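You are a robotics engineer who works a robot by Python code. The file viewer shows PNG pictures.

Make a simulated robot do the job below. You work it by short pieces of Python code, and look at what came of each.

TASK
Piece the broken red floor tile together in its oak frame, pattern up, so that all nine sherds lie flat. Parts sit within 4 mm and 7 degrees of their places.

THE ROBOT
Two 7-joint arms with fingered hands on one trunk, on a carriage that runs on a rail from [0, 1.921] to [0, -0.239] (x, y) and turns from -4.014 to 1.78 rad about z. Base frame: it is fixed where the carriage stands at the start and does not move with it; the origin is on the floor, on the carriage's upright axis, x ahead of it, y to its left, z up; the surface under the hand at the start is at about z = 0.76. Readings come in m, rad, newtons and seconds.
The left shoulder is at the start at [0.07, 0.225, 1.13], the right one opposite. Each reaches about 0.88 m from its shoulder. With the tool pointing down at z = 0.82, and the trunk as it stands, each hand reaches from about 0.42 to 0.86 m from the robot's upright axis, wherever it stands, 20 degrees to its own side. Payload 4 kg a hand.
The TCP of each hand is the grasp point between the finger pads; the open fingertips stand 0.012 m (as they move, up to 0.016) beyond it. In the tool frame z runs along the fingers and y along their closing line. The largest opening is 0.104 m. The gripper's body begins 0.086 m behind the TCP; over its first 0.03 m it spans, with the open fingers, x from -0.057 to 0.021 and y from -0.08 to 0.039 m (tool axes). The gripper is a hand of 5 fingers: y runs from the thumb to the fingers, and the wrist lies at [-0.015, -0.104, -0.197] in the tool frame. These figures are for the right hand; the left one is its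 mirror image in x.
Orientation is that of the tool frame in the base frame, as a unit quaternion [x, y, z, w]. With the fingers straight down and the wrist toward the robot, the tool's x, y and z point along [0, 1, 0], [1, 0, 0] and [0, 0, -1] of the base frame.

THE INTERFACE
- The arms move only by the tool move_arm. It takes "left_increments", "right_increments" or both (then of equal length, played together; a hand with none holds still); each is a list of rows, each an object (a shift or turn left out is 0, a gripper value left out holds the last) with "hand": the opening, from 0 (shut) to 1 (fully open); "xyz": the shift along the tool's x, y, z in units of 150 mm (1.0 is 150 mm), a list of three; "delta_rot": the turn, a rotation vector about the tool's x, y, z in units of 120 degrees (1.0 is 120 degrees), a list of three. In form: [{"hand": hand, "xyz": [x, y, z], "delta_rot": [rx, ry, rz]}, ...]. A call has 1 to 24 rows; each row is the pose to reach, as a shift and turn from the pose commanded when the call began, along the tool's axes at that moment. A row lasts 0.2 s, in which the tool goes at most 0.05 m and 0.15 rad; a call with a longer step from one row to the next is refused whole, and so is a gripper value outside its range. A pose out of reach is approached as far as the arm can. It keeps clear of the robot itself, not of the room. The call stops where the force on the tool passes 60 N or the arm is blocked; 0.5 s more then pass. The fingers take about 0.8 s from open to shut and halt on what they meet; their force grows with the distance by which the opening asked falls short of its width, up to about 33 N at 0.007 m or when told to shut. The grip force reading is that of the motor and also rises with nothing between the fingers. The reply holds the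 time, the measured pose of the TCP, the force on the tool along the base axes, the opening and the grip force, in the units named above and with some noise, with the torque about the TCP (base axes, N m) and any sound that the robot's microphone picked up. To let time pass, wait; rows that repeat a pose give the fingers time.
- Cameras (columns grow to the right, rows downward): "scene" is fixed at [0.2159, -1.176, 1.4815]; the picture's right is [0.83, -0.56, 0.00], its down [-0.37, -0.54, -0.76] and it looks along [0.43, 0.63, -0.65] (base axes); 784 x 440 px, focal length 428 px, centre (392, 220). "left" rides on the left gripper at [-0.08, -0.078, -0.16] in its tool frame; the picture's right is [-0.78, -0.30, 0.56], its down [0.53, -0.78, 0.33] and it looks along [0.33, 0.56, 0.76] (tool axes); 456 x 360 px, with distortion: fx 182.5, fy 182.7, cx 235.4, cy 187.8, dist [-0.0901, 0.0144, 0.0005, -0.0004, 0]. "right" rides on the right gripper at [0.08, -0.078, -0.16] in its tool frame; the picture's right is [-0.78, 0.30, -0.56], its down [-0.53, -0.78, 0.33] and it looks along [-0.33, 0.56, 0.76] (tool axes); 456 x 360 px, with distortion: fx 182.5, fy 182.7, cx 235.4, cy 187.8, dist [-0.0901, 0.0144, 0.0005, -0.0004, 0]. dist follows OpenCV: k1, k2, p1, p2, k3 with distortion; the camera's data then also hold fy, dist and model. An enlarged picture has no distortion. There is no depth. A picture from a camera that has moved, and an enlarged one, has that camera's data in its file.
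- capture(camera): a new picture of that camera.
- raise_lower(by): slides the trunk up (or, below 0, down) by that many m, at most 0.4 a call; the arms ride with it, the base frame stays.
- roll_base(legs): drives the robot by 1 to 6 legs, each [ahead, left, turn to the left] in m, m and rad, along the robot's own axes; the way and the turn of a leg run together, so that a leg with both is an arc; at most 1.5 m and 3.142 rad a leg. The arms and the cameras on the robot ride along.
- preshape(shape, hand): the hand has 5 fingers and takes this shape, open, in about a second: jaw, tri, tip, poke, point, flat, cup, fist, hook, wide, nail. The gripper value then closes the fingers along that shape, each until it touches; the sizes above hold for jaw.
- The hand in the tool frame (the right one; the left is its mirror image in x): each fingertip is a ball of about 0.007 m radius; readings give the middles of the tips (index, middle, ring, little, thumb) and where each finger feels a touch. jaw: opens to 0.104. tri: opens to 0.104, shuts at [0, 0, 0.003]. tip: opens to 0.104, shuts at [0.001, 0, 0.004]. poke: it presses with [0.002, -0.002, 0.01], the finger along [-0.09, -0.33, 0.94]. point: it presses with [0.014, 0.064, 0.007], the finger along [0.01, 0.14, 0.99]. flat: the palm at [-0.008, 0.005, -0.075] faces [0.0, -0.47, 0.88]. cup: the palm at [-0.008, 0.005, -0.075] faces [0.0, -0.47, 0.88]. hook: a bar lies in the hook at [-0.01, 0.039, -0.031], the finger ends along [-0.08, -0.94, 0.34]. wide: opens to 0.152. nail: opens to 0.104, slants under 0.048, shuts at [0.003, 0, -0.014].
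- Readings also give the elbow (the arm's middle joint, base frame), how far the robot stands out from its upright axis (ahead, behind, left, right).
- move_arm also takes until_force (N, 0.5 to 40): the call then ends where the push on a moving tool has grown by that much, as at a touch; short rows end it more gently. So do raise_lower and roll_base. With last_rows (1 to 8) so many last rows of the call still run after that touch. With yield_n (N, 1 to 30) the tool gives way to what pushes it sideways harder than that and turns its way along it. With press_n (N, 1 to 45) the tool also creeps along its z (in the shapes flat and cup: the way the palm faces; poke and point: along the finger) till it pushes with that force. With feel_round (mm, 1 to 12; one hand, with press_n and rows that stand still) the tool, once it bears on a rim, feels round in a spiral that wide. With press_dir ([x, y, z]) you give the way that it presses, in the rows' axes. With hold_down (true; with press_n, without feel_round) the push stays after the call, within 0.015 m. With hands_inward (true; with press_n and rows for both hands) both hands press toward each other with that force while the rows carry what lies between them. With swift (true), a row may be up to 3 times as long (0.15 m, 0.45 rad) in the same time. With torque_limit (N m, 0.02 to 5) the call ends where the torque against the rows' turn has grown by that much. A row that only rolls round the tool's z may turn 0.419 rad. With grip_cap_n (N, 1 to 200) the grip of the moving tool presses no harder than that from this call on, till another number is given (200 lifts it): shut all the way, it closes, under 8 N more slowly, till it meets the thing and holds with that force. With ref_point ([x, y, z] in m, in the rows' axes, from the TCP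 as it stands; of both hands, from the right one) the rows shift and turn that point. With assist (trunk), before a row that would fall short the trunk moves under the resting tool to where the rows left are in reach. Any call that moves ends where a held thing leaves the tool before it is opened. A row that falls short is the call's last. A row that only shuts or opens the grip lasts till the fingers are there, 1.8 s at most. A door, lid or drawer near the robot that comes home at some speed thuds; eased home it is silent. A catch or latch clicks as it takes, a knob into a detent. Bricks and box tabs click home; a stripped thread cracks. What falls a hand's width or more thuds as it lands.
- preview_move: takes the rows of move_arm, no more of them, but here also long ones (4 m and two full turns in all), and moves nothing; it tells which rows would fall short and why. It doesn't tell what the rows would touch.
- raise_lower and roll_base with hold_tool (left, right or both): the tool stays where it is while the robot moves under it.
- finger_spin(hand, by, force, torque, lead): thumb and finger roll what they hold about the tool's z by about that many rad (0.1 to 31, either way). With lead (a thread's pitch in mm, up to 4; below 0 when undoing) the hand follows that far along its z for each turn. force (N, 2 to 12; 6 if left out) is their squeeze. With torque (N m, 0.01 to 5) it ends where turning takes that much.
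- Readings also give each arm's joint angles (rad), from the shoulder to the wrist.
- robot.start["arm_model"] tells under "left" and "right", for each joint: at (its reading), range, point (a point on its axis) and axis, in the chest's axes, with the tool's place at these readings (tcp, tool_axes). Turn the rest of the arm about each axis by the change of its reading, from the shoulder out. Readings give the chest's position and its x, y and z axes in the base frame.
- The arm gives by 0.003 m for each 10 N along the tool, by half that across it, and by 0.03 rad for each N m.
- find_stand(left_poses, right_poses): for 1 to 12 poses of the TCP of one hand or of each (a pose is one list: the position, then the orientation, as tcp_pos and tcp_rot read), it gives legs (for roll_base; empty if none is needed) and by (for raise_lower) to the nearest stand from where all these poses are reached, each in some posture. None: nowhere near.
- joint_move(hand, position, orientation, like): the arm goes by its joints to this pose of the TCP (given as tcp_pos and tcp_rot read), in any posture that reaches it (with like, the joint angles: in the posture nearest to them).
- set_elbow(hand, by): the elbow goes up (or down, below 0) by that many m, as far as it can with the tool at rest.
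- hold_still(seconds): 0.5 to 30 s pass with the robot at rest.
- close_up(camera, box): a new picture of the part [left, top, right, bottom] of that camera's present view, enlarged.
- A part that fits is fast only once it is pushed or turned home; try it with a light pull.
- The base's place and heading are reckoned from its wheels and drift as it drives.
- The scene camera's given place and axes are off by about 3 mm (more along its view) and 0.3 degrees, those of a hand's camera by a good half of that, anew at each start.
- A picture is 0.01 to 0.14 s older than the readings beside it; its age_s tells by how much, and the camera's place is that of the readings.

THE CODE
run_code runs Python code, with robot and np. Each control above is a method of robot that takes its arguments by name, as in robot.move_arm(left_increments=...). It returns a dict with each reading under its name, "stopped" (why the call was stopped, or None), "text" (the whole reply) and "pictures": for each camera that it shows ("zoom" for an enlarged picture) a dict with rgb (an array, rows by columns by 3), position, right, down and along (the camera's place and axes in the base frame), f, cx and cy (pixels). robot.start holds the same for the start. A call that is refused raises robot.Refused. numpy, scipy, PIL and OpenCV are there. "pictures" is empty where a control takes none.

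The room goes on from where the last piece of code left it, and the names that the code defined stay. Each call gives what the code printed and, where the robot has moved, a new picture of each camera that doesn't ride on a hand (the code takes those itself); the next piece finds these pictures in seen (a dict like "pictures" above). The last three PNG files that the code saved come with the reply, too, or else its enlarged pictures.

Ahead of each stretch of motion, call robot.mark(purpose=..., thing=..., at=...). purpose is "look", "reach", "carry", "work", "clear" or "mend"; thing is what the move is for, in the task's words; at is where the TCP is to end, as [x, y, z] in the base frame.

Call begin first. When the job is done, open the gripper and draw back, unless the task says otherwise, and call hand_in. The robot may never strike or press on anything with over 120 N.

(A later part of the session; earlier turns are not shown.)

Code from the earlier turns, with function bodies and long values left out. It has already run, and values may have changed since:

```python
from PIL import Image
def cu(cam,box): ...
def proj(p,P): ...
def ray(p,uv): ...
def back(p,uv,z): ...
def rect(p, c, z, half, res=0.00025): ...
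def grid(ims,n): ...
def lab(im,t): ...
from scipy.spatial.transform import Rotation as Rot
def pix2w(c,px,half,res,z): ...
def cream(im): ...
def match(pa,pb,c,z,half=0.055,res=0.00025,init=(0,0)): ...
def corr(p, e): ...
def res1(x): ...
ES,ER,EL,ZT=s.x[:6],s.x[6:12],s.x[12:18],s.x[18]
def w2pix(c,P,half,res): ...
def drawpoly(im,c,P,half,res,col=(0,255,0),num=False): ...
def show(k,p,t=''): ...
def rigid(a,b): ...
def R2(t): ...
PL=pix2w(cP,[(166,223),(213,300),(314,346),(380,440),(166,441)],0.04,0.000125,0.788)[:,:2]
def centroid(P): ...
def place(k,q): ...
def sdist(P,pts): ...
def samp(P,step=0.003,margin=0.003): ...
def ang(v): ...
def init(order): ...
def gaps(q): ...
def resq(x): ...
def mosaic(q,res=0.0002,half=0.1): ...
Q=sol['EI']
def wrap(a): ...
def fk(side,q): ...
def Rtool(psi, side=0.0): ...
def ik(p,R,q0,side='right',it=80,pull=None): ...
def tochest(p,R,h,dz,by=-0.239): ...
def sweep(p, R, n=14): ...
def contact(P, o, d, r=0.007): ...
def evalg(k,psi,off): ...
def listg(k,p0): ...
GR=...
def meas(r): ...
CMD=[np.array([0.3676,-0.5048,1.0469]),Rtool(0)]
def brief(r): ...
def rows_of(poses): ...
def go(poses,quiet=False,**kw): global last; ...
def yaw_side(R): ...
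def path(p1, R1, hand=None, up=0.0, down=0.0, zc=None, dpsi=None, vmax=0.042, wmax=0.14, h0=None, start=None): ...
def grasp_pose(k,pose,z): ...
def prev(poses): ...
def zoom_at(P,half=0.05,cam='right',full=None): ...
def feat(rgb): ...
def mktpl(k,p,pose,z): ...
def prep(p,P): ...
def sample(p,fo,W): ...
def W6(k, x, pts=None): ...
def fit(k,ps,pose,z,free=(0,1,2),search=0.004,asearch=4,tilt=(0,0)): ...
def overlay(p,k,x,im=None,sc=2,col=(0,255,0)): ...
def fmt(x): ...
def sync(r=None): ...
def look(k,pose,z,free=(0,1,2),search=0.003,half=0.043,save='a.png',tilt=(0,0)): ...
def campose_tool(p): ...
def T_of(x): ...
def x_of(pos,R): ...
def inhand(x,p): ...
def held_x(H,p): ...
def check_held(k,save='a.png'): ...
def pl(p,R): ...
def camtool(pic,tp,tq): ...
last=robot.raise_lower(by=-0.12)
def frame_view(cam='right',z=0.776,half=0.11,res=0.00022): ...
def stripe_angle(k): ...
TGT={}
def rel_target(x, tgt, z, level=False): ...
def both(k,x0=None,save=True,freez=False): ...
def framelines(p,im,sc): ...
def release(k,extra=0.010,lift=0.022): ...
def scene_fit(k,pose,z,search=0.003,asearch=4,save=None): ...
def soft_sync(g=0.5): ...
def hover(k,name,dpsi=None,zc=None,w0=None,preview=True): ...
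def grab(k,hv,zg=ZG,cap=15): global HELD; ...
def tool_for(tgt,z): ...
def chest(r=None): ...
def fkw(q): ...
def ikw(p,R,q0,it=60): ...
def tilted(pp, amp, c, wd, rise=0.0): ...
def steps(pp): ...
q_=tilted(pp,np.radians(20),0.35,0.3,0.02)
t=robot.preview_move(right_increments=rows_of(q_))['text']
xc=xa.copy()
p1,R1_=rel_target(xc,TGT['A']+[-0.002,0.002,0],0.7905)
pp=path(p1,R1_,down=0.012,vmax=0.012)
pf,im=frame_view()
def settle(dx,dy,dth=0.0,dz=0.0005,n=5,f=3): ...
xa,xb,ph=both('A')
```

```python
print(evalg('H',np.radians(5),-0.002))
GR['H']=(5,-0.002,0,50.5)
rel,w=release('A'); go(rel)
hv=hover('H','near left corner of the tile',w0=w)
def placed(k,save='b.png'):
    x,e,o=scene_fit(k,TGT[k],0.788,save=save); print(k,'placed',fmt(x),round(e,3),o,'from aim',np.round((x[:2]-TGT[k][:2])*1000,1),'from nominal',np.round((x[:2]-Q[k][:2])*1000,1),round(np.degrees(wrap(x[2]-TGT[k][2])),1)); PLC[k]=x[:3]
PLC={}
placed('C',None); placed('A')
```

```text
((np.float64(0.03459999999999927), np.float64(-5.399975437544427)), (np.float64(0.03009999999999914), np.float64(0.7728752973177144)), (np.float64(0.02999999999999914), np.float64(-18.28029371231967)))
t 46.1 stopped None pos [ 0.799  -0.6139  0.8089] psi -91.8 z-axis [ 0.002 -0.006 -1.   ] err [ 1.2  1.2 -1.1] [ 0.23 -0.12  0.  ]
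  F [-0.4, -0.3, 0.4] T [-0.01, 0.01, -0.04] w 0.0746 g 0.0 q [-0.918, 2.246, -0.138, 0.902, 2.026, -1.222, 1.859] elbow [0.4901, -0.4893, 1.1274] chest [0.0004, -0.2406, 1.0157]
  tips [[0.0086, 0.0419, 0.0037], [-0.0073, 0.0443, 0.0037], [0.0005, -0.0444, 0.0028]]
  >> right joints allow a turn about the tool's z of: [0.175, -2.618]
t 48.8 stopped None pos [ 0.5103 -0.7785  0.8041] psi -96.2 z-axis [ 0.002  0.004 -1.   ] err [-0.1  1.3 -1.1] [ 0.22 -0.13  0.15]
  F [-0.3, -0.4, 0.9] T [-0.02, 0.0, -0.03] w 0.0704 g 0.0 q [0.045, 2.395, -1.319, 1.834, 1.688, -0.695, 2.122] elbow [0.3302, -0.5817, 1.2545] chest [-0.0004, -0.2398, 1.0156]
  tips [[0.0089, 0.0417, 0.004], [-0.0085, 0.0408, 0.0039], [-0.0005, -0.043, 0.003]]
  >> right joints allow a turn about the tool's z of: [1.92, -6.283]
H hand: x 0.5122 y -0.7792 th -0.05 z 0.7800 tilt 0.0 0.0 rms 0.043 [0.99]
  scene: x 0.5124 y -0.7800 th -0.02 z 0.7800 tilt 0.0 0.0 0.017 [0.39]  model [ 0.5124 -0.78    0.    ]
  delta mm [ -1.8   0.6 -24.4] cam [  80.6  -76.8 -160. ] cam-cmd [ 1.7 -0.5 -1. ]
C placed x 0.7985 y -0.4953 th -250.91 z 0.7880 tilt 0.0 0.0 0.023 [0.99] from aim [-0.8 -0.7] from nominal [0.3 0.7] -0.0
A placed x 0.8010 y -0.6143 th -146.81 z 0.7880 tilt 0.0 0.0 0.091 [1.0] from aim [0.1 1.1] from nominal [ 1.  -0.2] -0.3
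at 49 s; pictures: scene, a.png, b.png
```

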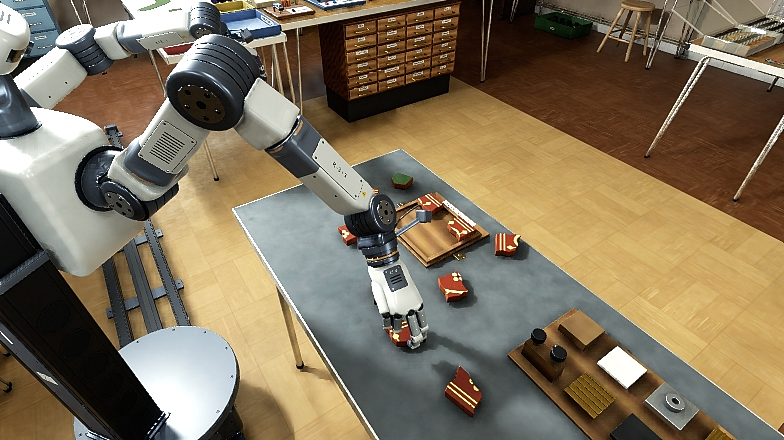

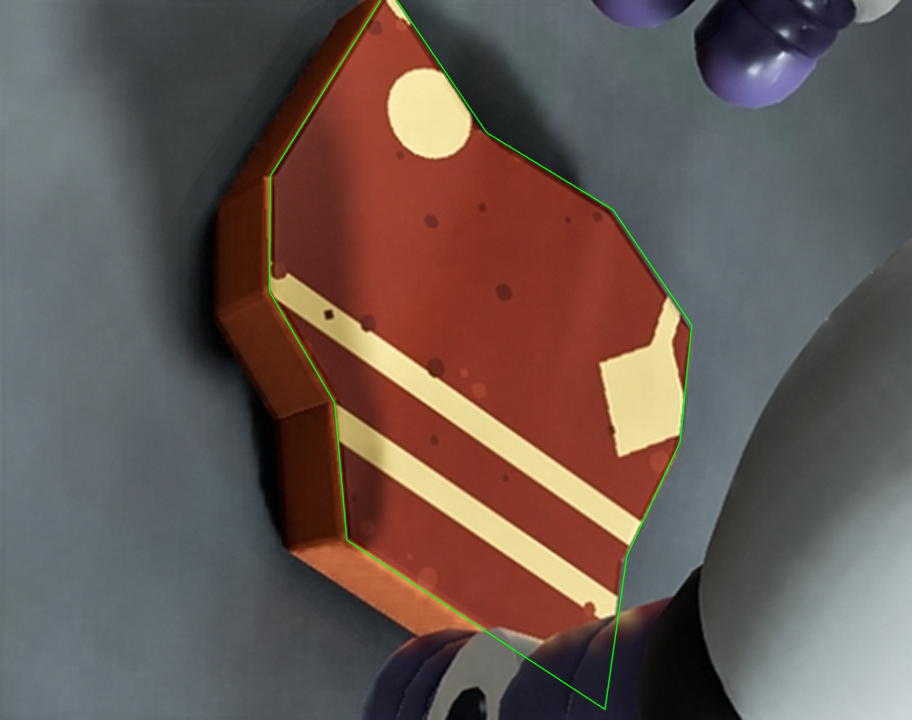

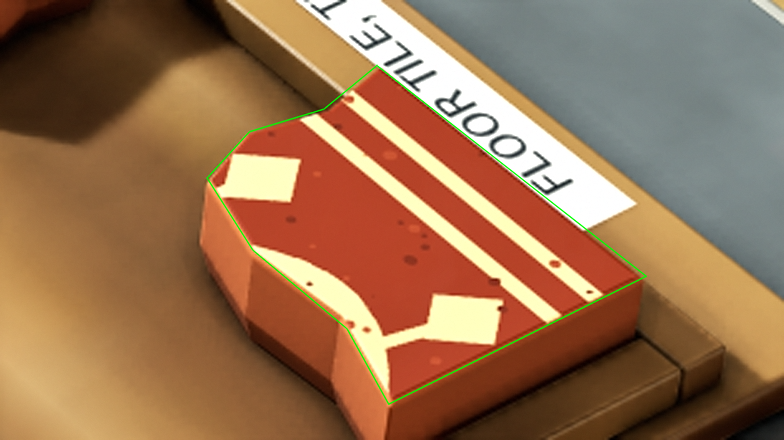

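```python
TGT['H']=np.array([Q['H'][0]-0.0007,Q['H'][1]+0.0005,TGT['H'][2]])
print('gap to plaster',sdist(PL,samp(place('H',TGT['H']),0.001,0.0001)).min())
gH=grab('H',hv)
def carry(k,name,off,z=0.816,tilt=None,dpsi=None,up=0.05,wmax=0.135):
    p1,R1_=tool_for(TGT[k]+[off[0],off[1],0],z)
    pp=path(p1,R1_,up=up,down=0.015,dpsi=dpsi,wmax=wmax)
    if tilt: pp=tilted(pp,*tilt)
    print(len(pp),steps(pp))
    t=robot.preview_move(right_increments=rows_of(pp[-23:]+[(p1-[0,0,z-0.787],R1_,None)]))['text']
    if 'every row' not in t or steps(pp)[1]>0.15: print(t); return None
    robot.mark(purpose='carry',thing='red sherd (%s)'%name,at=[float(v) for v in tool_for(TGT[k],0.788)[0]])
    go(pp); soft_sync(0.4)
    out=both(k)
    pf,im=frame_view(); Image.fromarray(im).save('c.png')
    return out
if gH and last['right_grasp_force']>10: o_=carry('H','near left corner of the tile',(0.002,-0.002))
```

```text
gap to plaster -0.00013182211341651823
t 51.5 stopped None pos [ 0.5091 -0.7784  0.779 ] psi -96.3 z-axis [-0.002 -0.002 -1.   ] err [ 0.6  0.1 -0.7] [0.06 0.01 0.14]
  F [0.3, 0.8, 0.2] T [-0.06, -0.01, 0.01] w 0.0445 g 15.3 q [0.005, 2.34, -1.316, 1.834, 1.618, -0.67, 2.217] elbow [0.344, -0.5837, 1.2379] chest [-0.0003, -0.2399, 1.0156]
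  tips [[0.0092, 0.0299, 0.004], [-0.0091, 0.0279, 0.0031], [0.0003, -0.0314, 0.0029]]
  >> right_mean force: [-0.05, -0.12, 0.19]
  >> right_touch: [[0.0089, 0.0235, 0.0039], [-0.007, 0.024, 0.0044], -, -, [-0.0004, -0.0268, 0.0029]]
  >> right joints allow a turn about the tool's z of: [1.92, -6.283]
H hand: x 0.5118 y -0.7822 th 1.49 z 0.7800 tilt 0.0 0.0 rms 0.060 [0.91]
  6dof x 0.5117 y -0.7828 th 0.77 z 0.7790 tilt -1.5 2.2 0.057
  held [ 1.3  1.4 -0.4] 6dof [1.1 2.1 0.9] cam [  80.6  -76.  -161.4]
17 (np.float64(0.02922364984527242), 0.12501672894214674)
t 55.4 stopped None pos [ 0.7037 -0.5005  0.8156] psi 4.4 z-axis [-0.002  0.004 -1.   ] err [0.8 0.3 0. ] [ 0.29  0.2  -0.09]
  F [-0.4, 1.4, -1.1] T [-0.01, -0.01, 0.01] w 0.0442 g 14.9 q [0.077, 2.192, -0.74, 1.826, 1.555, -0.339, 0.848] elbow [0.3581, -0.6108, 1.2003] chest [-0.0, -0.2386, 1.0152]
  tips [[0.0092, 0.0299, 0.004], [-0.0091, 0.0279, 0.0031], [0.0003, -0.0314, 0.0029]]
  >> right_touch: [[0.008, 0.0254, 0.0033], [-0.0067, 0.0239, 0.0043], -, -, [-0.0005, -0.0268, 0.003]]
  >> right joints allow a turn about the tool's z of: [0.0, 0.0]
H expect x 0.7050 y -0.4976 th 102.20 z 0.8159 tilt 0.3 0.2
  hand   x 0.7051 y -0.4975 th 102.80 z 0.8159 tilt 0.3 0.2 0.035 [0.94]
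  hand6  x 0.7053 y -0.4973 th 102.09 z 0.8156 tilt -1.3 -0.4 0.031 [0.94]
  scene  x 0.7043 y -0.4977 th 102.92 z 0.8159 tilt 0.3 0.2 0.101 [0.98]
  to target mm [-2.9  0.1] [-2.1  0.3] deg -0.6 cam [  80.1  -77.9 -160.3]
at 55 s; pictures: scene, a.png, b.png, c.png
```

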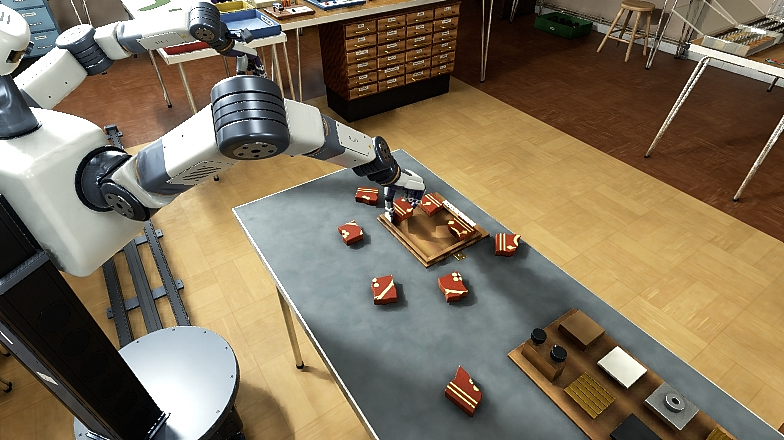

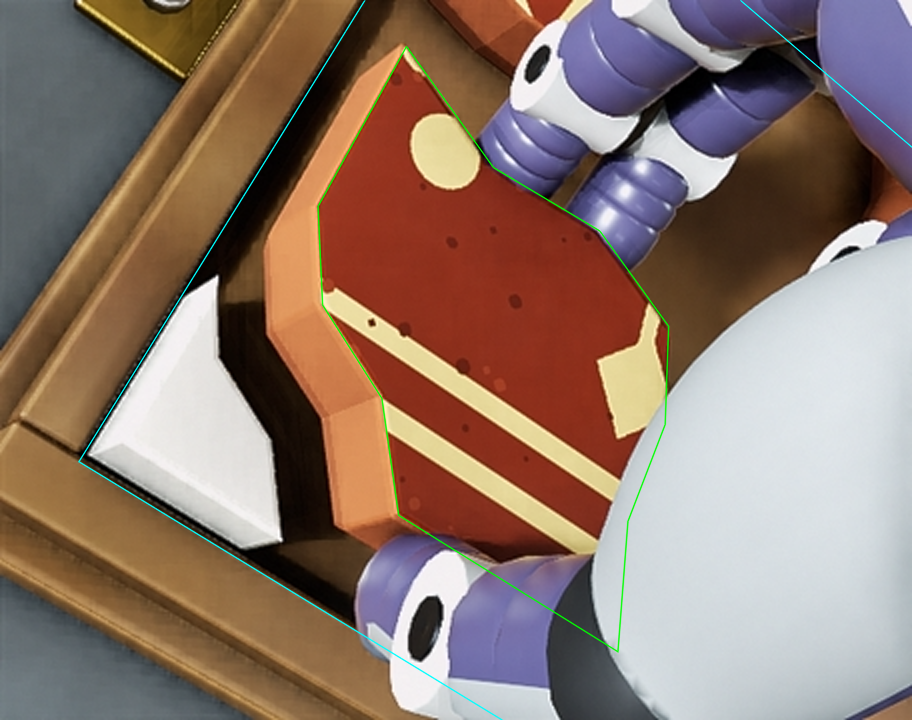

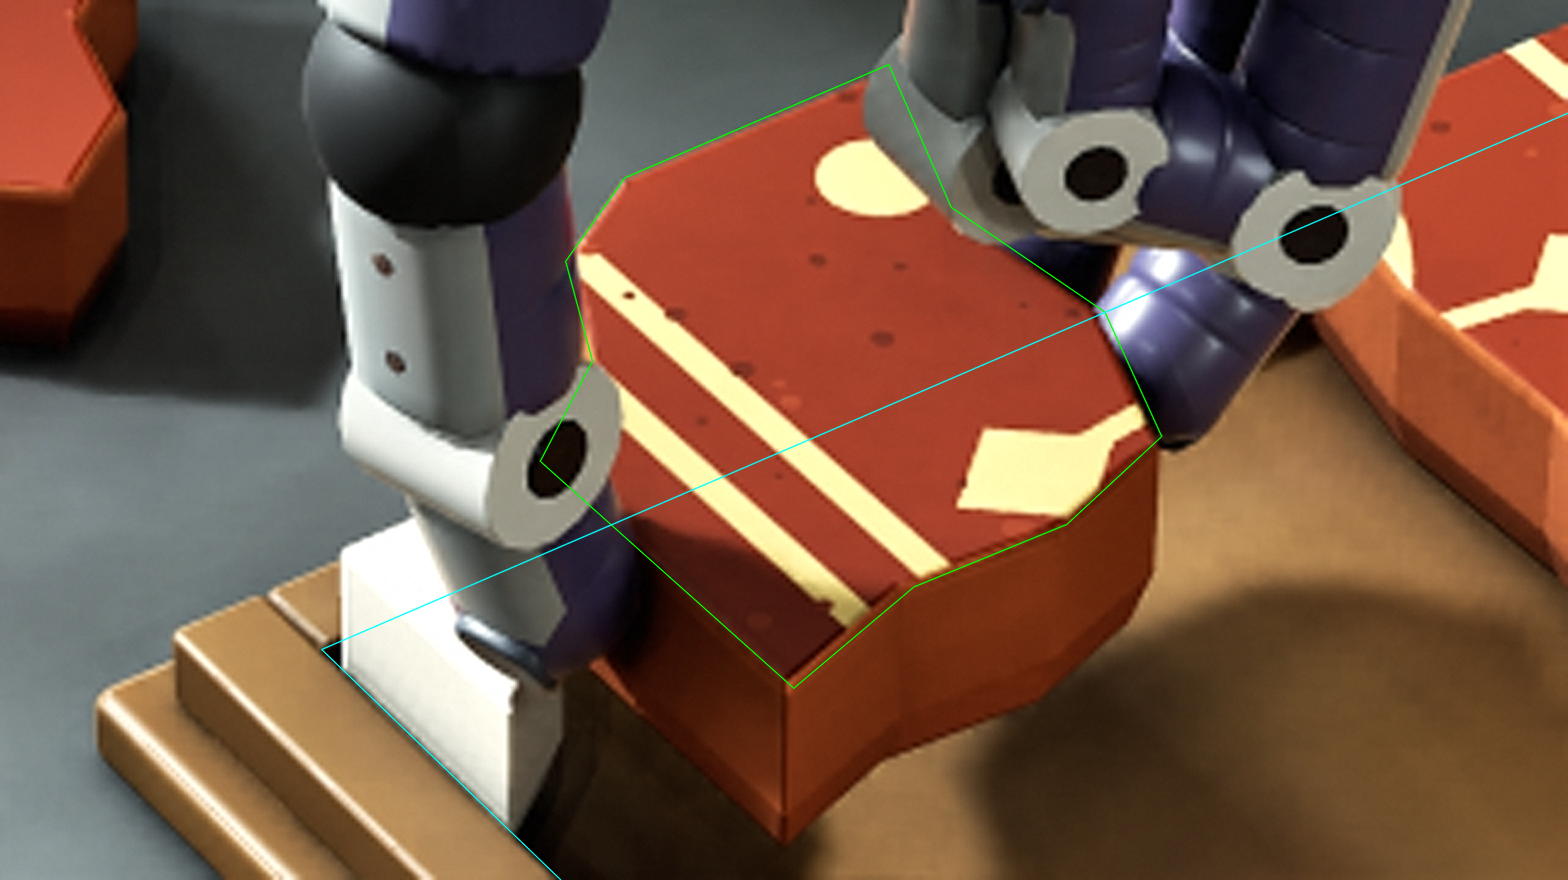

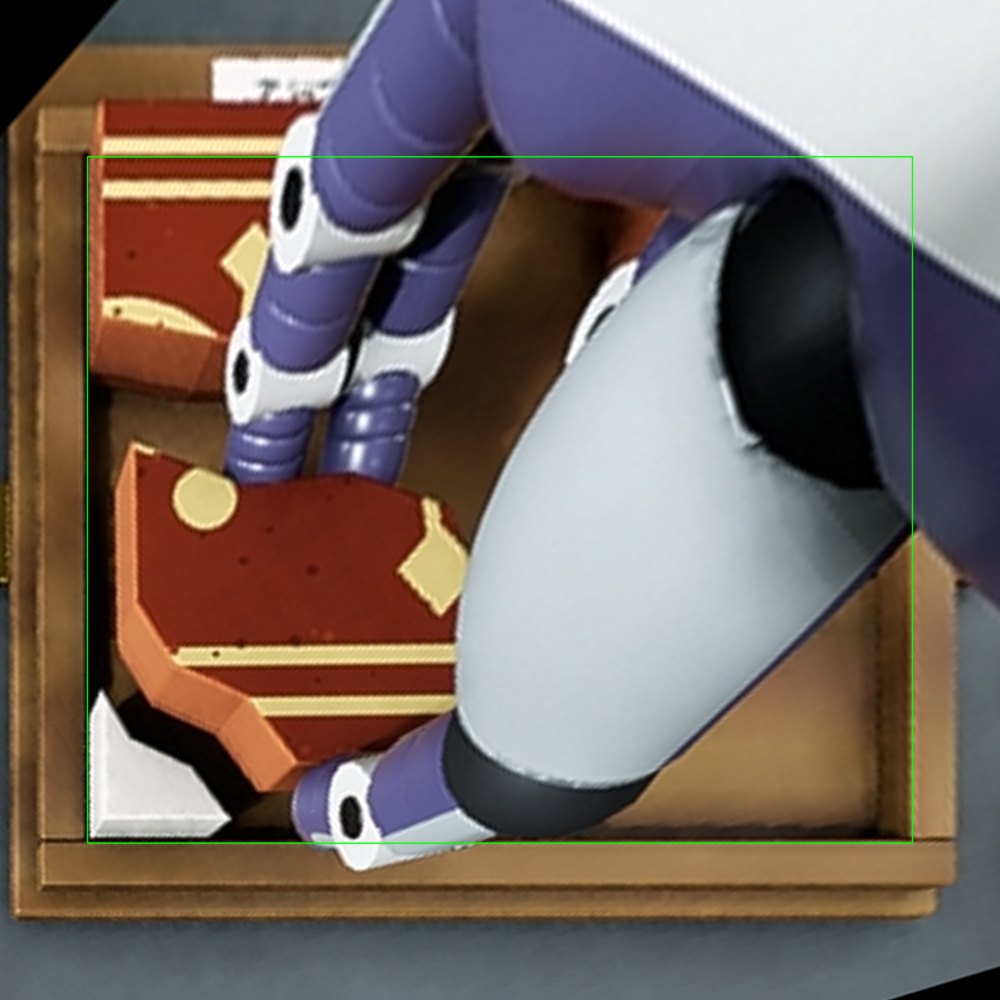

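```python
xa,xb,ph=o_
TGT['H'][:2]+=[0.0001,-0.0003]
xc=xa.copy(); xc[0]=0.7045; xc[1]=-0.4980; xc[2]=np.radians(102.7)
p1,R1_=rel_target(xc,TGT['H']+[0.0018,-0.0018,0],0.7905)
go(path(p1,R1_,down=0.012,vmax=0.012),until_force=4)
xa,xb,ph=both('H')
def plaster_view(ph,z=0.788,c=(0.70,-0.495),half=0.045):
    im=rect(corr(ph,ER),c,z,half,0.0001); drawpoly(im,c,PL,half,0.0001); return im
Image.fromarray(plaster_view(ph)).save('c.png')
```

```text
t 57.1 stopped None pos [ 0.7034 -0.5036  0.7903] psi 3.9 z-axis [ 0.004 -0.001 -1.   ] err [ 0.6 -1.4  0.1] [-0.14 -0.21 -0.04]
  F [-0.2, 0.2, -1.6] T [-0.02, -0.03, -0.01] w 0.0437 g 14.8 q [0.035, 2.15, -0.747, 1.826, 1.349, -0.312, 1.042] elbow [0.3697, -0.6092, 1.1916] chest [0.0, -0.2388, 1.0158]
  tips [[0.0092, 0.0299, 0.004], [-0.0091, 0.0279, 0.0031], [0.0004, -0.0319, 0.0027]]
  >> right_touch: [[0.0093, 0.0239, 0.0044], [-0.0067, 0.0245, 0.0045], -, -, [0.0003, -0.0277, 0.003]]
  >> right joints allow a turn about the tool's z of: [3.142, 0.0]
H expect x 0.7064 y -0.5004 th 101.63 z 0.7912 tilt 0.0 -0.2
  hand   x 0.7062 y -0.4999 th 101.26 z 0.7912 tilt 0.0 -0.2 0.033 [0.93]
  hand6  x 0.7064 y -0.4997 th 100.63 z 0.7909 tilt -1.4 -0.9 0.029 [0.94]
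  scene  x 0.7042 y -0.4996 th 101.27 z 0.7912 tilt 0.0 -0.2 0.119 [0.97]
  to target mm [-4.   2.2] [-2.   1.9] deg 0.94 cam [  80.5  -76.2 -160.7]
at 57 s; pictures: scene, a.png, b.png, c.png
```

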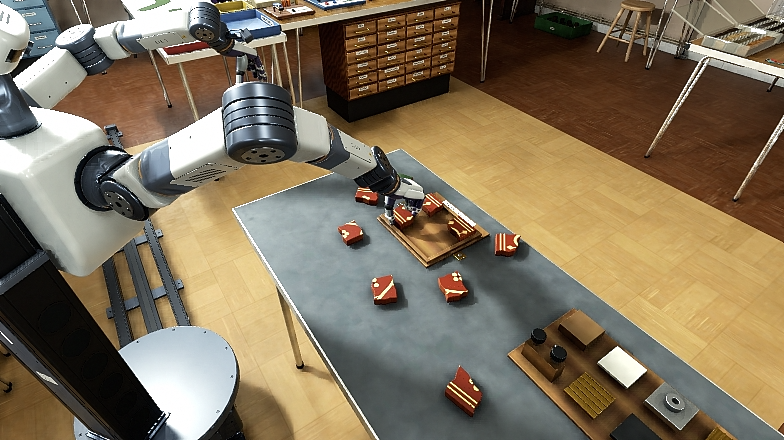

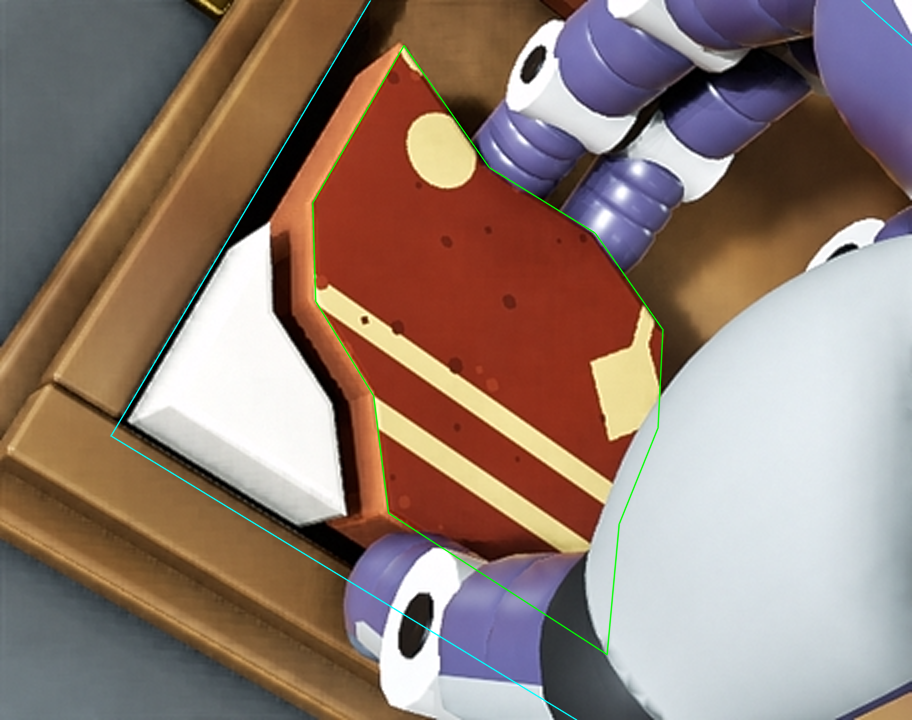

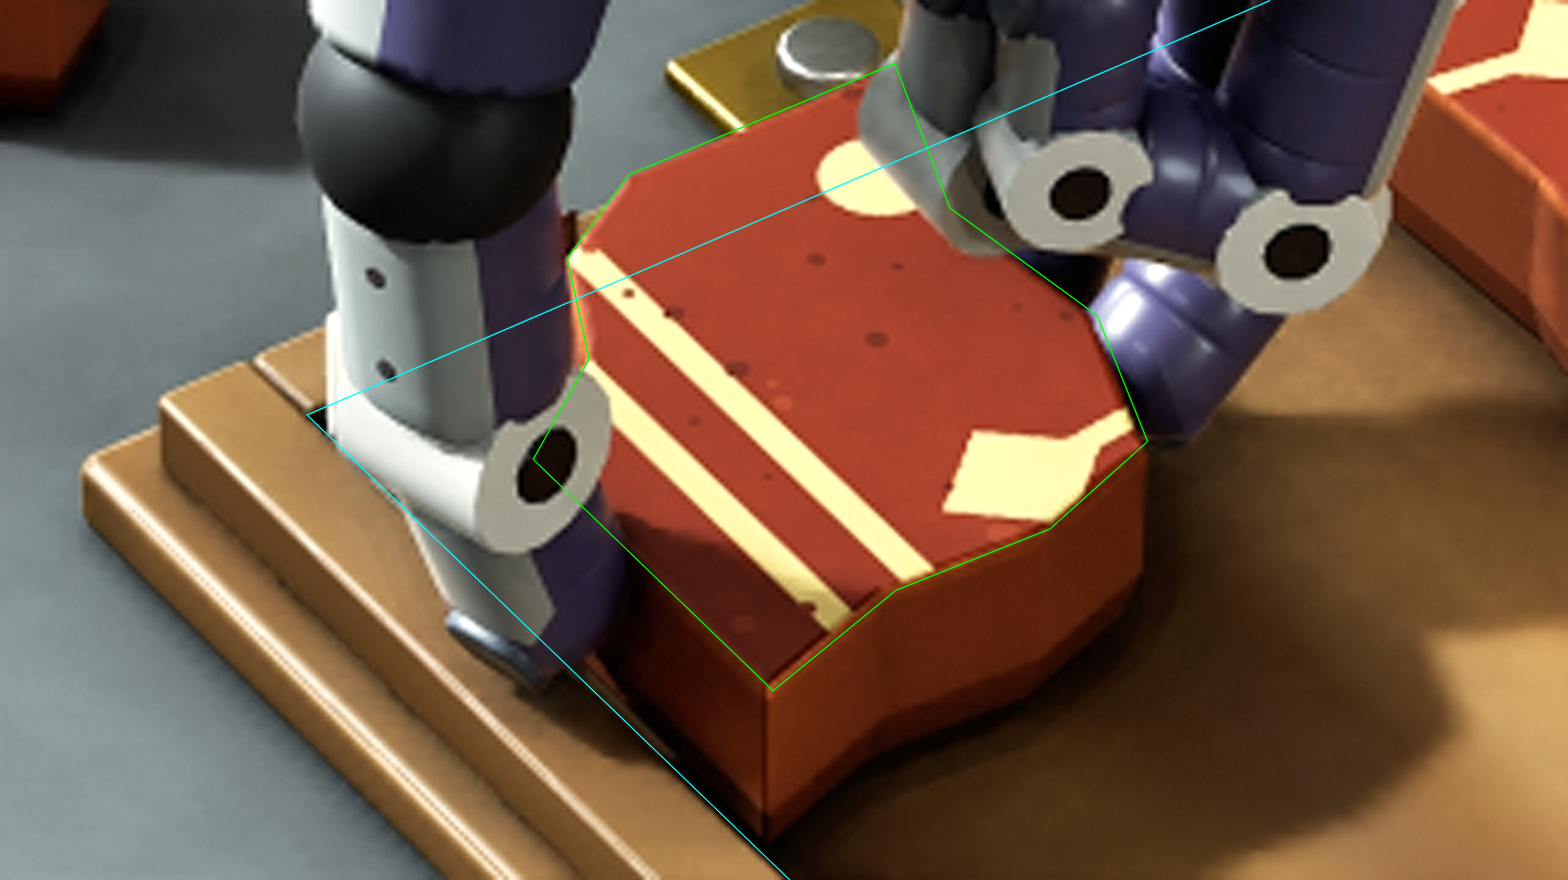

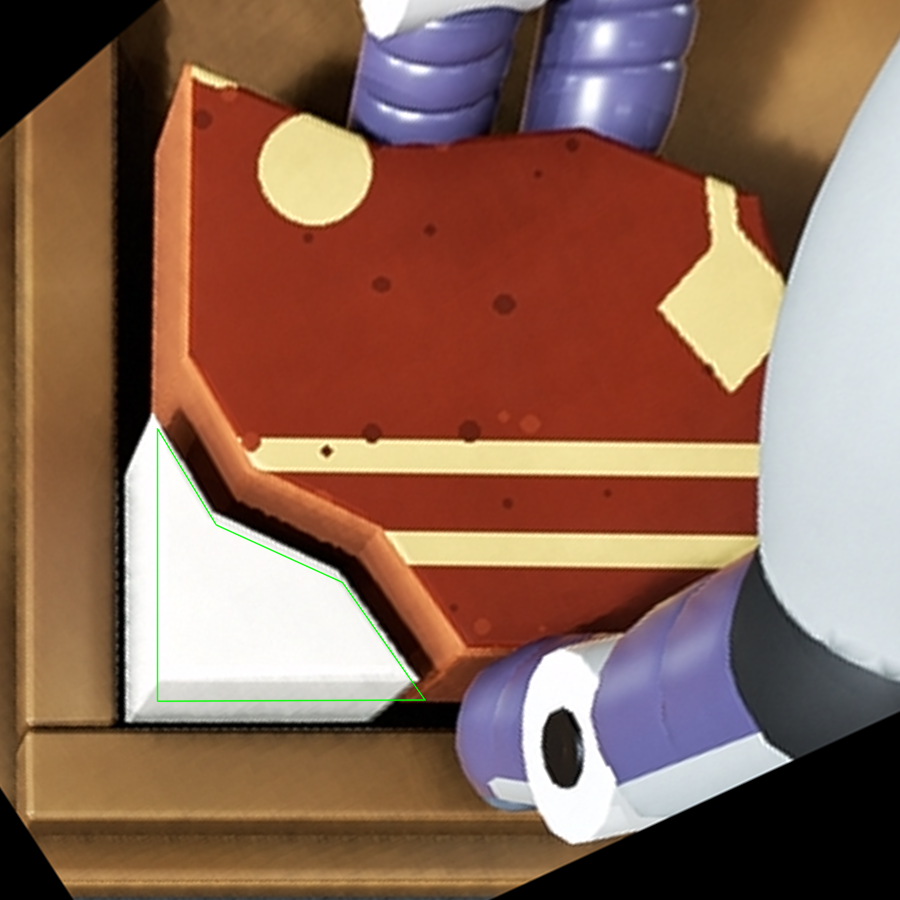

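```python
settle(-2.0,1.9,0.9,dz=0.001)
xa,xb,ph=both('H')
Image.fromarray(plaster_view(ph)).save('c.png')
```

```text
t 58.9 stopped stopped in row 7 (right hand): the force on the tool changed by as much as was asked; the commanded pose now lies on the row's line, as far along as the tool got pos [ 0.7008 -0.5013  0.7871] psi 4.6 z-axis [ 0.004  0.002 -1.   ] err [0. 0. 0.] [0. 0. 0.]
  F [1.0, -0.6, 0.7] T [-0.05, 0.05, -0.01] w 0.0431 g 15.1 q [0.037, 2.147, -0.749, 1.833, 1.34, -0.309, 1.04] elbow [0.3678, -0.6121, 1.1909] chest [-0.0001, -0.2388, 1.0158]
  tips [[0.0092, 0.0299, 0.004], [-0.0091, 0.0279, 0.0031], [0.0005, -0.0322, 0.0029]]
  >> right_touch: [[0.0091, 0.0251, 0.0038], [-0.0074, 0.0236, 0.0036], -, -, [0.0001, -0.0279, 0.0041]]
  >> right joints allow a turn about the tool's z of: [3.142, 0.0]
  >> stopped in row 7 (right hand): the force on the tool changed by as much as was asked; the commanded pose now lies on the row's line, as far along as the tool got
H expect x 0.7039 y -0.4975 th 102.26 z 0.7894 tilt -0.0 -0.2
  hand   x 0.7039 y -0.4972 th 102.42 z 0.7894 tilt -0.0 -0.2 0.031 [0.93]
  hand6  x 0.7041 y -0.4970 th 101.76 z 0.7890 tilt -1.5 -0.9 0.027 [0.93]
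  scene  x 0.7016 y -0.4982 th 102.66 z 0.7894 tilt -0.0 -0.2 0.108 [0.98]
  to target mm [-1.6 -0.5] [0.6 0.5] deg -0.22 cam [  81.6  -75.8 -161.9]
at 59 s; pictures: scene, a.png, b.png, c.png
```

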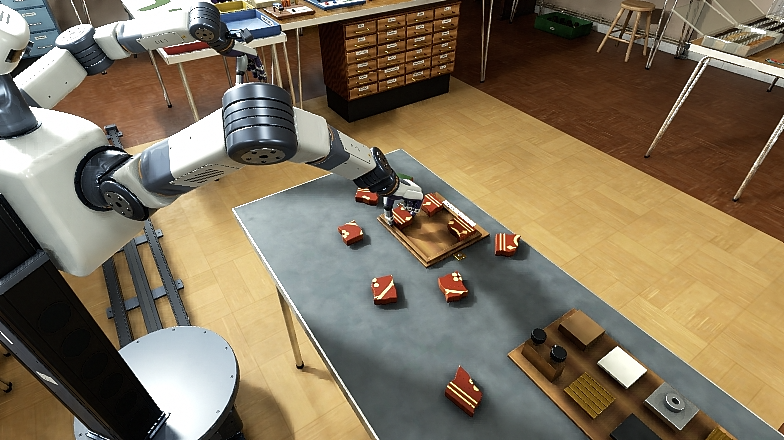

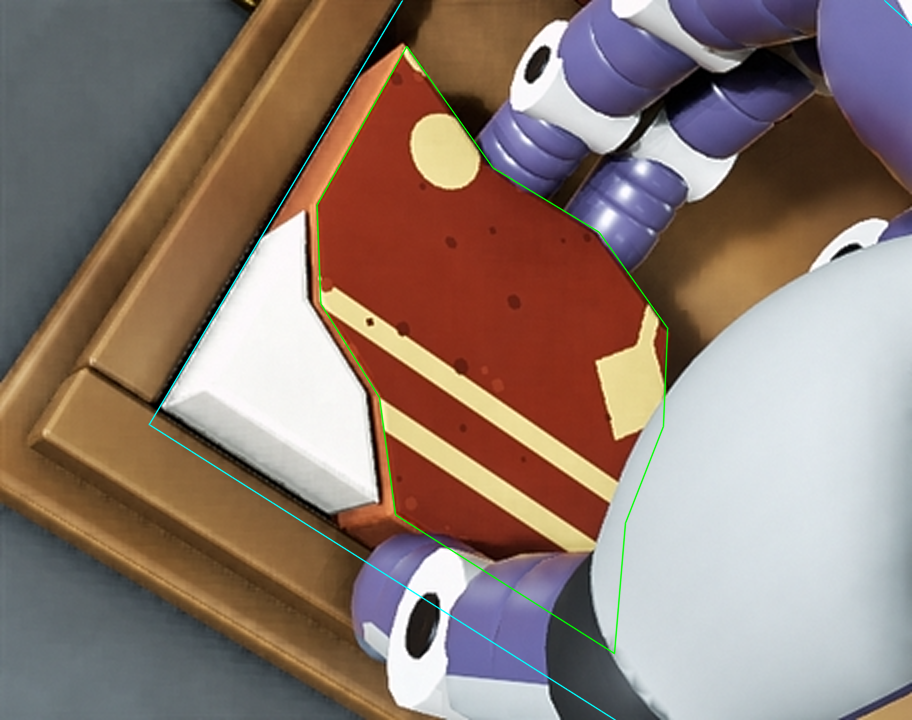

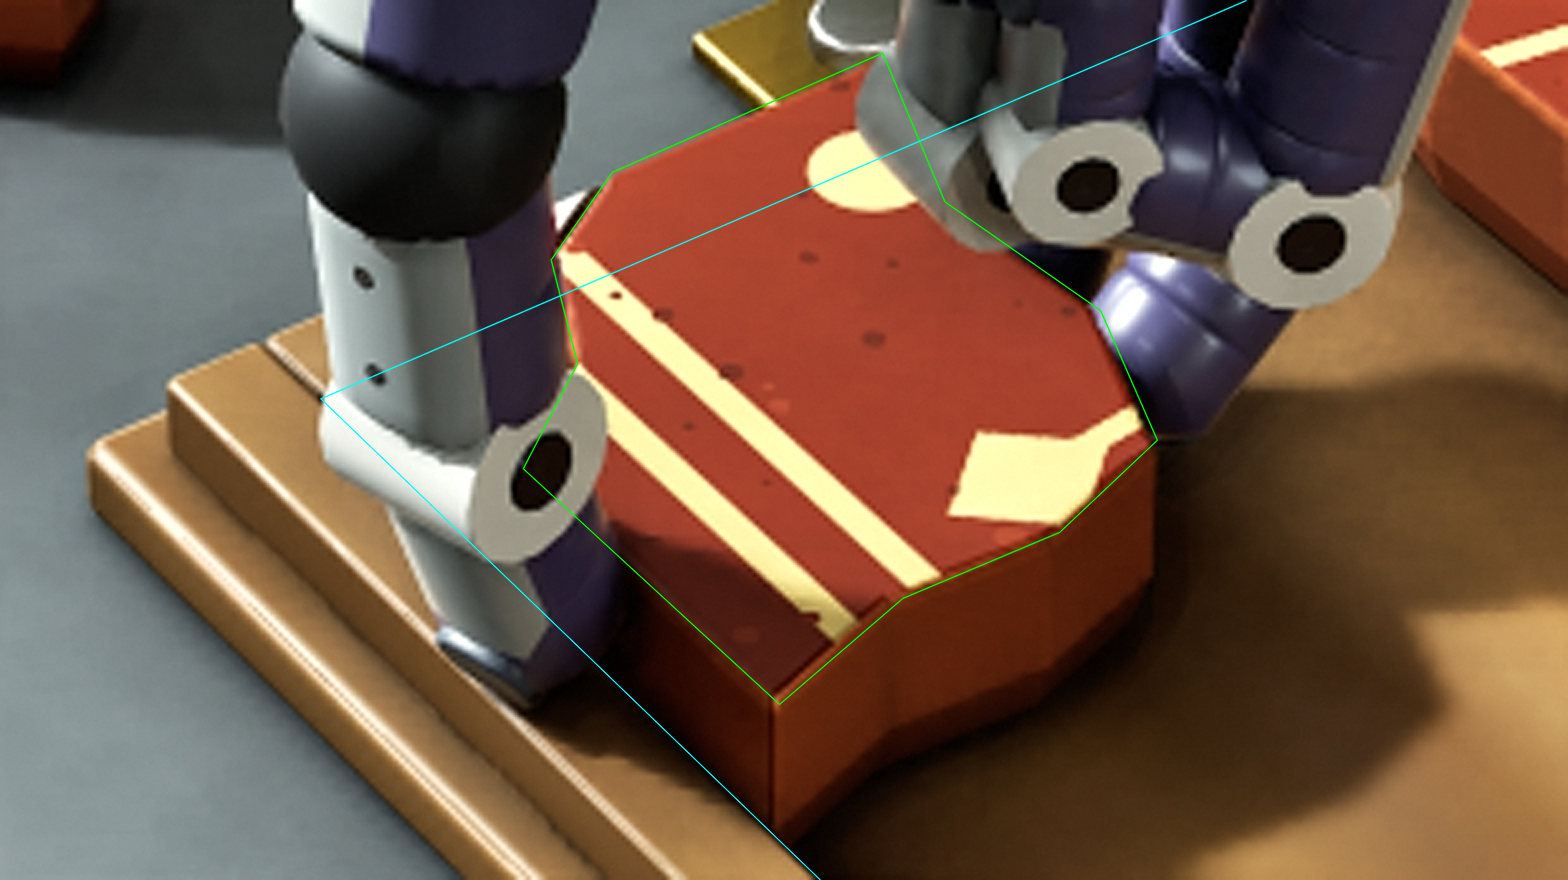

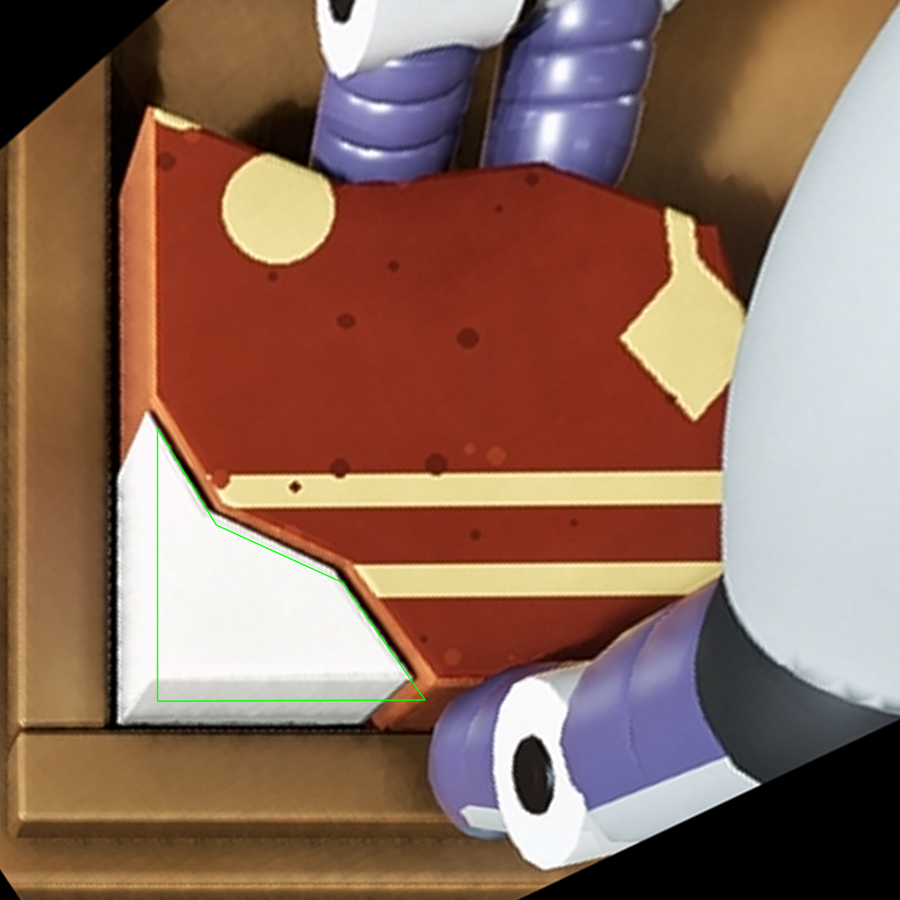

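```python
def release(k,extra=0.010,lift=0.022):
    w=(GR[k][3]/1000+extra)/0.104; w0=last['right_gripper_width']
    robot.mark(purpose='clear',thing='red sherd',at=[float(v) for v in CMD[0]+[0,0,lift]])
    p0,R0_=CMD[0].copy(),CMD[1]
    return [(p0,R0_,(w0+0.004)/0.104),(p0,R0_,(w0+0.009)/0.104),(p0,R0_,w),(p0+[0,0,lift*0.25],R0_,w),(p0+[0,0,lift],R0_,w)],w
rel,w=release('H'); go(rel)
hv=hover('B','near right corner of the tile',w0=w)
placed('H')
```

```text
t 60.9 stopped None pos [ 0.702 -0.501  0.81 ] psi 4.6 z-axis [ 0.006  0.    -1.   ] err [1.2 0.3 0.9] [-0.08 -0.08 -0.  ]
  F [-0.3, -0.4, 0.0] T [0.0, 0.01, -0.01] w 0.0611 g 0.1 q [0.045, 2.201, -0.747, 1.836, 1.484, -0.302, 0.927] elbow [0.3605, -0.6033, 1.2036] chest [0.0, -0.2388, 1.0158]
  tips [[0.0093, 0.0364, 0.0045], [-0.0093, 0.0371, 0.0039], [0.0003, -0.0376, 0.0032]]
  >> right joints allow a turn about the tool's z of: [0.0, 0.0]
t 63.0 stopped None pos [ 0.6867 -0.3584  0.8056] psi -38.9 z-axis [-0.061 -0.071 -0.996] err [0.  1.7 0.4] [-0.2   0.37  0.33]
  F [0.3, 0.0, -0.3] T [0.01, -0.01, -0.02] w 0.0768 g 0.1 q [-0.597, 2.313, 0.108, 1.854, 1.415, -1.164, 2.014] elbow [0.4535, -0.4961, 1.1955] chest [0.0, -0.2388, 1.0162]
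  tips [[0.0089, 0.0452, 0.0042], [-0.0089, 0.0452, 0.0039], [0.0006, -0.0455, 0.003]]
  >> right joints allow a turn about the tool's z of: [1.92, -4.189]
B hand: x 0.6863 y -0.3592 th 0.00 z 0.7800 tilt 0.0 0.0 rms 0.067 [1.0]
  scene: x 0.6864 y -0.3593 th -0.19 z 0.7800 tilt 0.0 0.0 0.056 [1.0]  model [ 0.6867 -0.3601  0.    ]
  delta mm [ -1.   -1.4 -27.5] cam [  79.8  -77.6 -161.6] cam-cmd [0.6 1.5 1.3]
H placed x 0.7020 y -0.4977 th 102.51 z 0.7880 tilt 0.0 0.0 0.013 [1.0] from aim [-0.2  0. ] from nominal [-0.8  0.2] 0.3
at 63 s; pictures: scene, a.png, b.png
```

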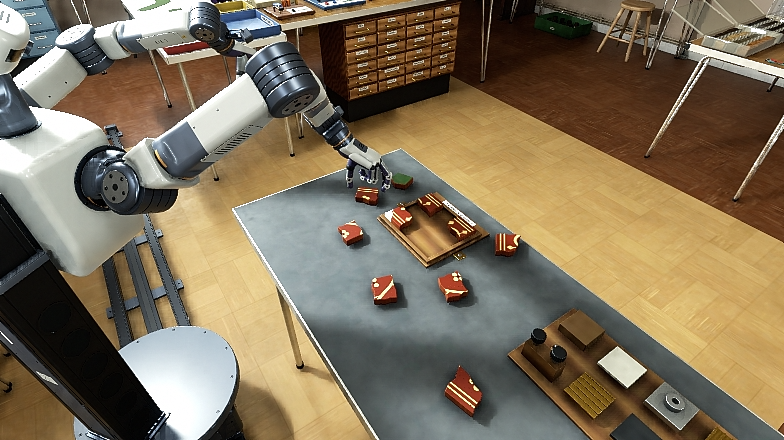

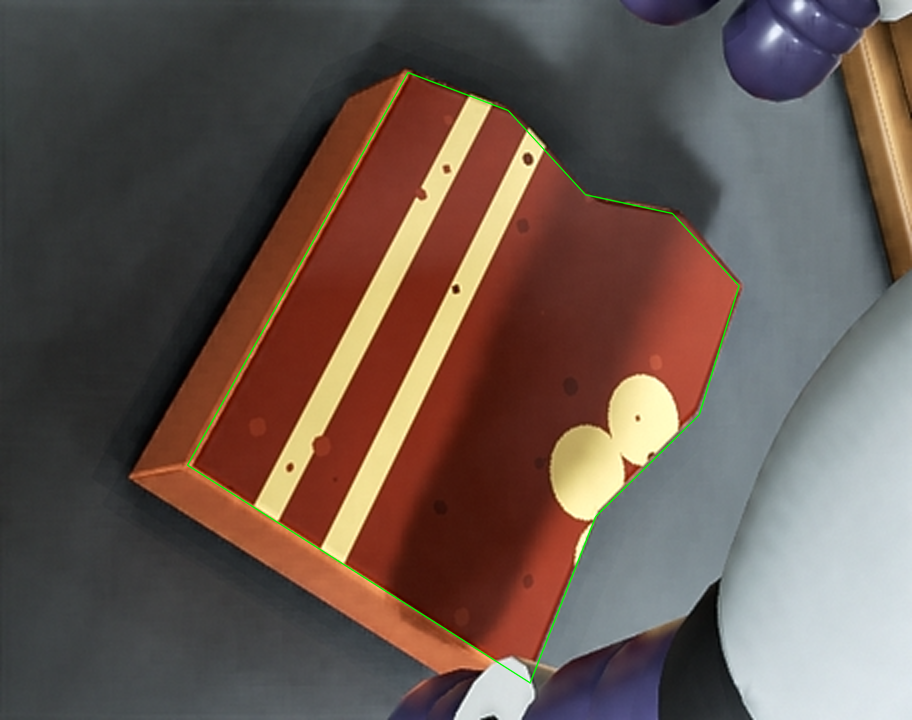

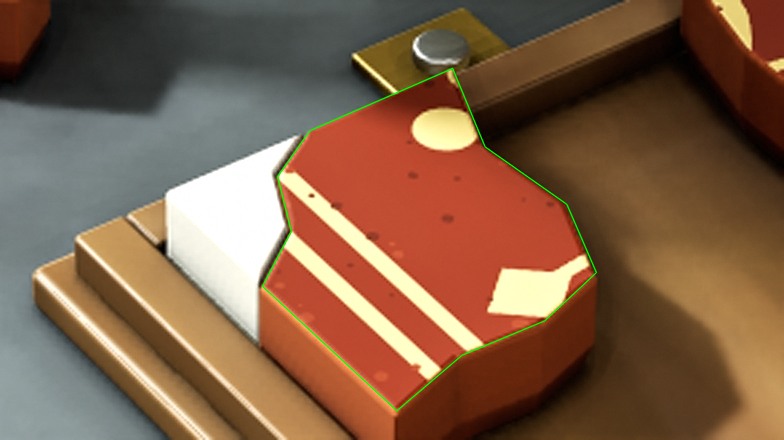

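```python
gB=grab('B',hv)
if gB and last['right_grasp_force']>10: o_=carry('B','near right corner of the tile',(0.002,0.002),up=0.055)
```

```text
t 65.5 stopped None pos [ 0.6867 -0.3605  0.7789] psi -39.4 z-axis [-0.05  -0.068 -0.996] err [1.1 0.1 0.2] [-0.12 -0.01  0.02]
  F [-0.4, 0.3, -1.0] T [-0.02, -0.03, 0.02] w 0.0523 g 14.7 q [-0.667, 2.307, 0.113, 1.855, 1.36, -1.131, 2.091] elbow [0.4623, -0.4873, 1.1848] chest [-0.0001, -0.2387, 1.0162]
  tips [[0.0075, 0.0325, 0.0035], [-0.0081, 0.0334, 0.0049], [-0.0003, -0.035, 0.0036]]
  >> right_mean force: [-0.01, -0.24, 0.05]
  >> right_touch: [[0.0089, 0.0282, 0.0037], [-0.0092, 0.0285, 0.0039], -, -, [0.0005, -0.0303, 0.0035]]
  >> right joints allow a turn about the tool's z of: [1.92, -1.047]
B hand: x 0.6872 y -0.3596 th -0.28 z 0.7800 tilt 0.0 0.0 rms 0.072 [0.95]
  6dof x 0.6866 y -0.3660 th -0.67 z 0.7708 tilt -4.6 5.7 0.065
  held [-0.3 -0.1 -1.1] 6dof [-4.9  3.5  8.5] cam [  80.1  -77.7 -160.6]
21 (np.float64(0.03045216228206351), 0.12835355189572864)
t 70.2 stopped None pos [ 0.7025 -0.6126  0.8143] psi 93.4 z-axis [ 0.084  0.009 -0.996] err [-0.3  1.1 -0.5] [0.07 0.   0.01]
  F [-0.1, -0.1, -0.8] T [-0.03, -0.01, -0.01] w 0.0515 g 15.0 q [0.949, 1.62, -1.035, 0.836, 2.299, -1.597, -1.812] elbow [0.3935, -0.6553, 1.0218] chest [0.0021, -0.2396, 1.0176]
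  tips [[0.0096, 0.0327, 0.0038], [-0.0086, 0.0319, 0.0042], [-0.0003, -0.035, 0.0036]]
  >> right_touch: [[0.0106, 0.0274, 0.0041], [-0.0108, 0.0282, 0.0044], -, -, [0.0001, -0.0313, 0.0033]]
  >> right joints allow a turn about the tool's z of: [2.094, -0.524]
B expect x 0.7025 y -0.6126 th 132.45 z 0.8165 tilt 0.0 0.1
  hand   x 0.7033 y -0.6131 th 132.64 z 0.8165 tilt 0.0 0.1 0.07 [0.81]
  hand6  x 0.7086 y -0.6092 th 132.50 z 0.8071 tilt -0.4 -7.7 0.062 [0.83]
  scene  x 0.7024 y -0.6152 th 132.55 z 0.8165 tilt 0.0 0.1 0.097 [0.81]
  to target mm [-2.3 -2.7] [-1.3 -0.6] deg -0.11 cam [  78.8  -77.7 -161.6]
at 70 s; pictures: scene, a.png, b.png, c.png
```

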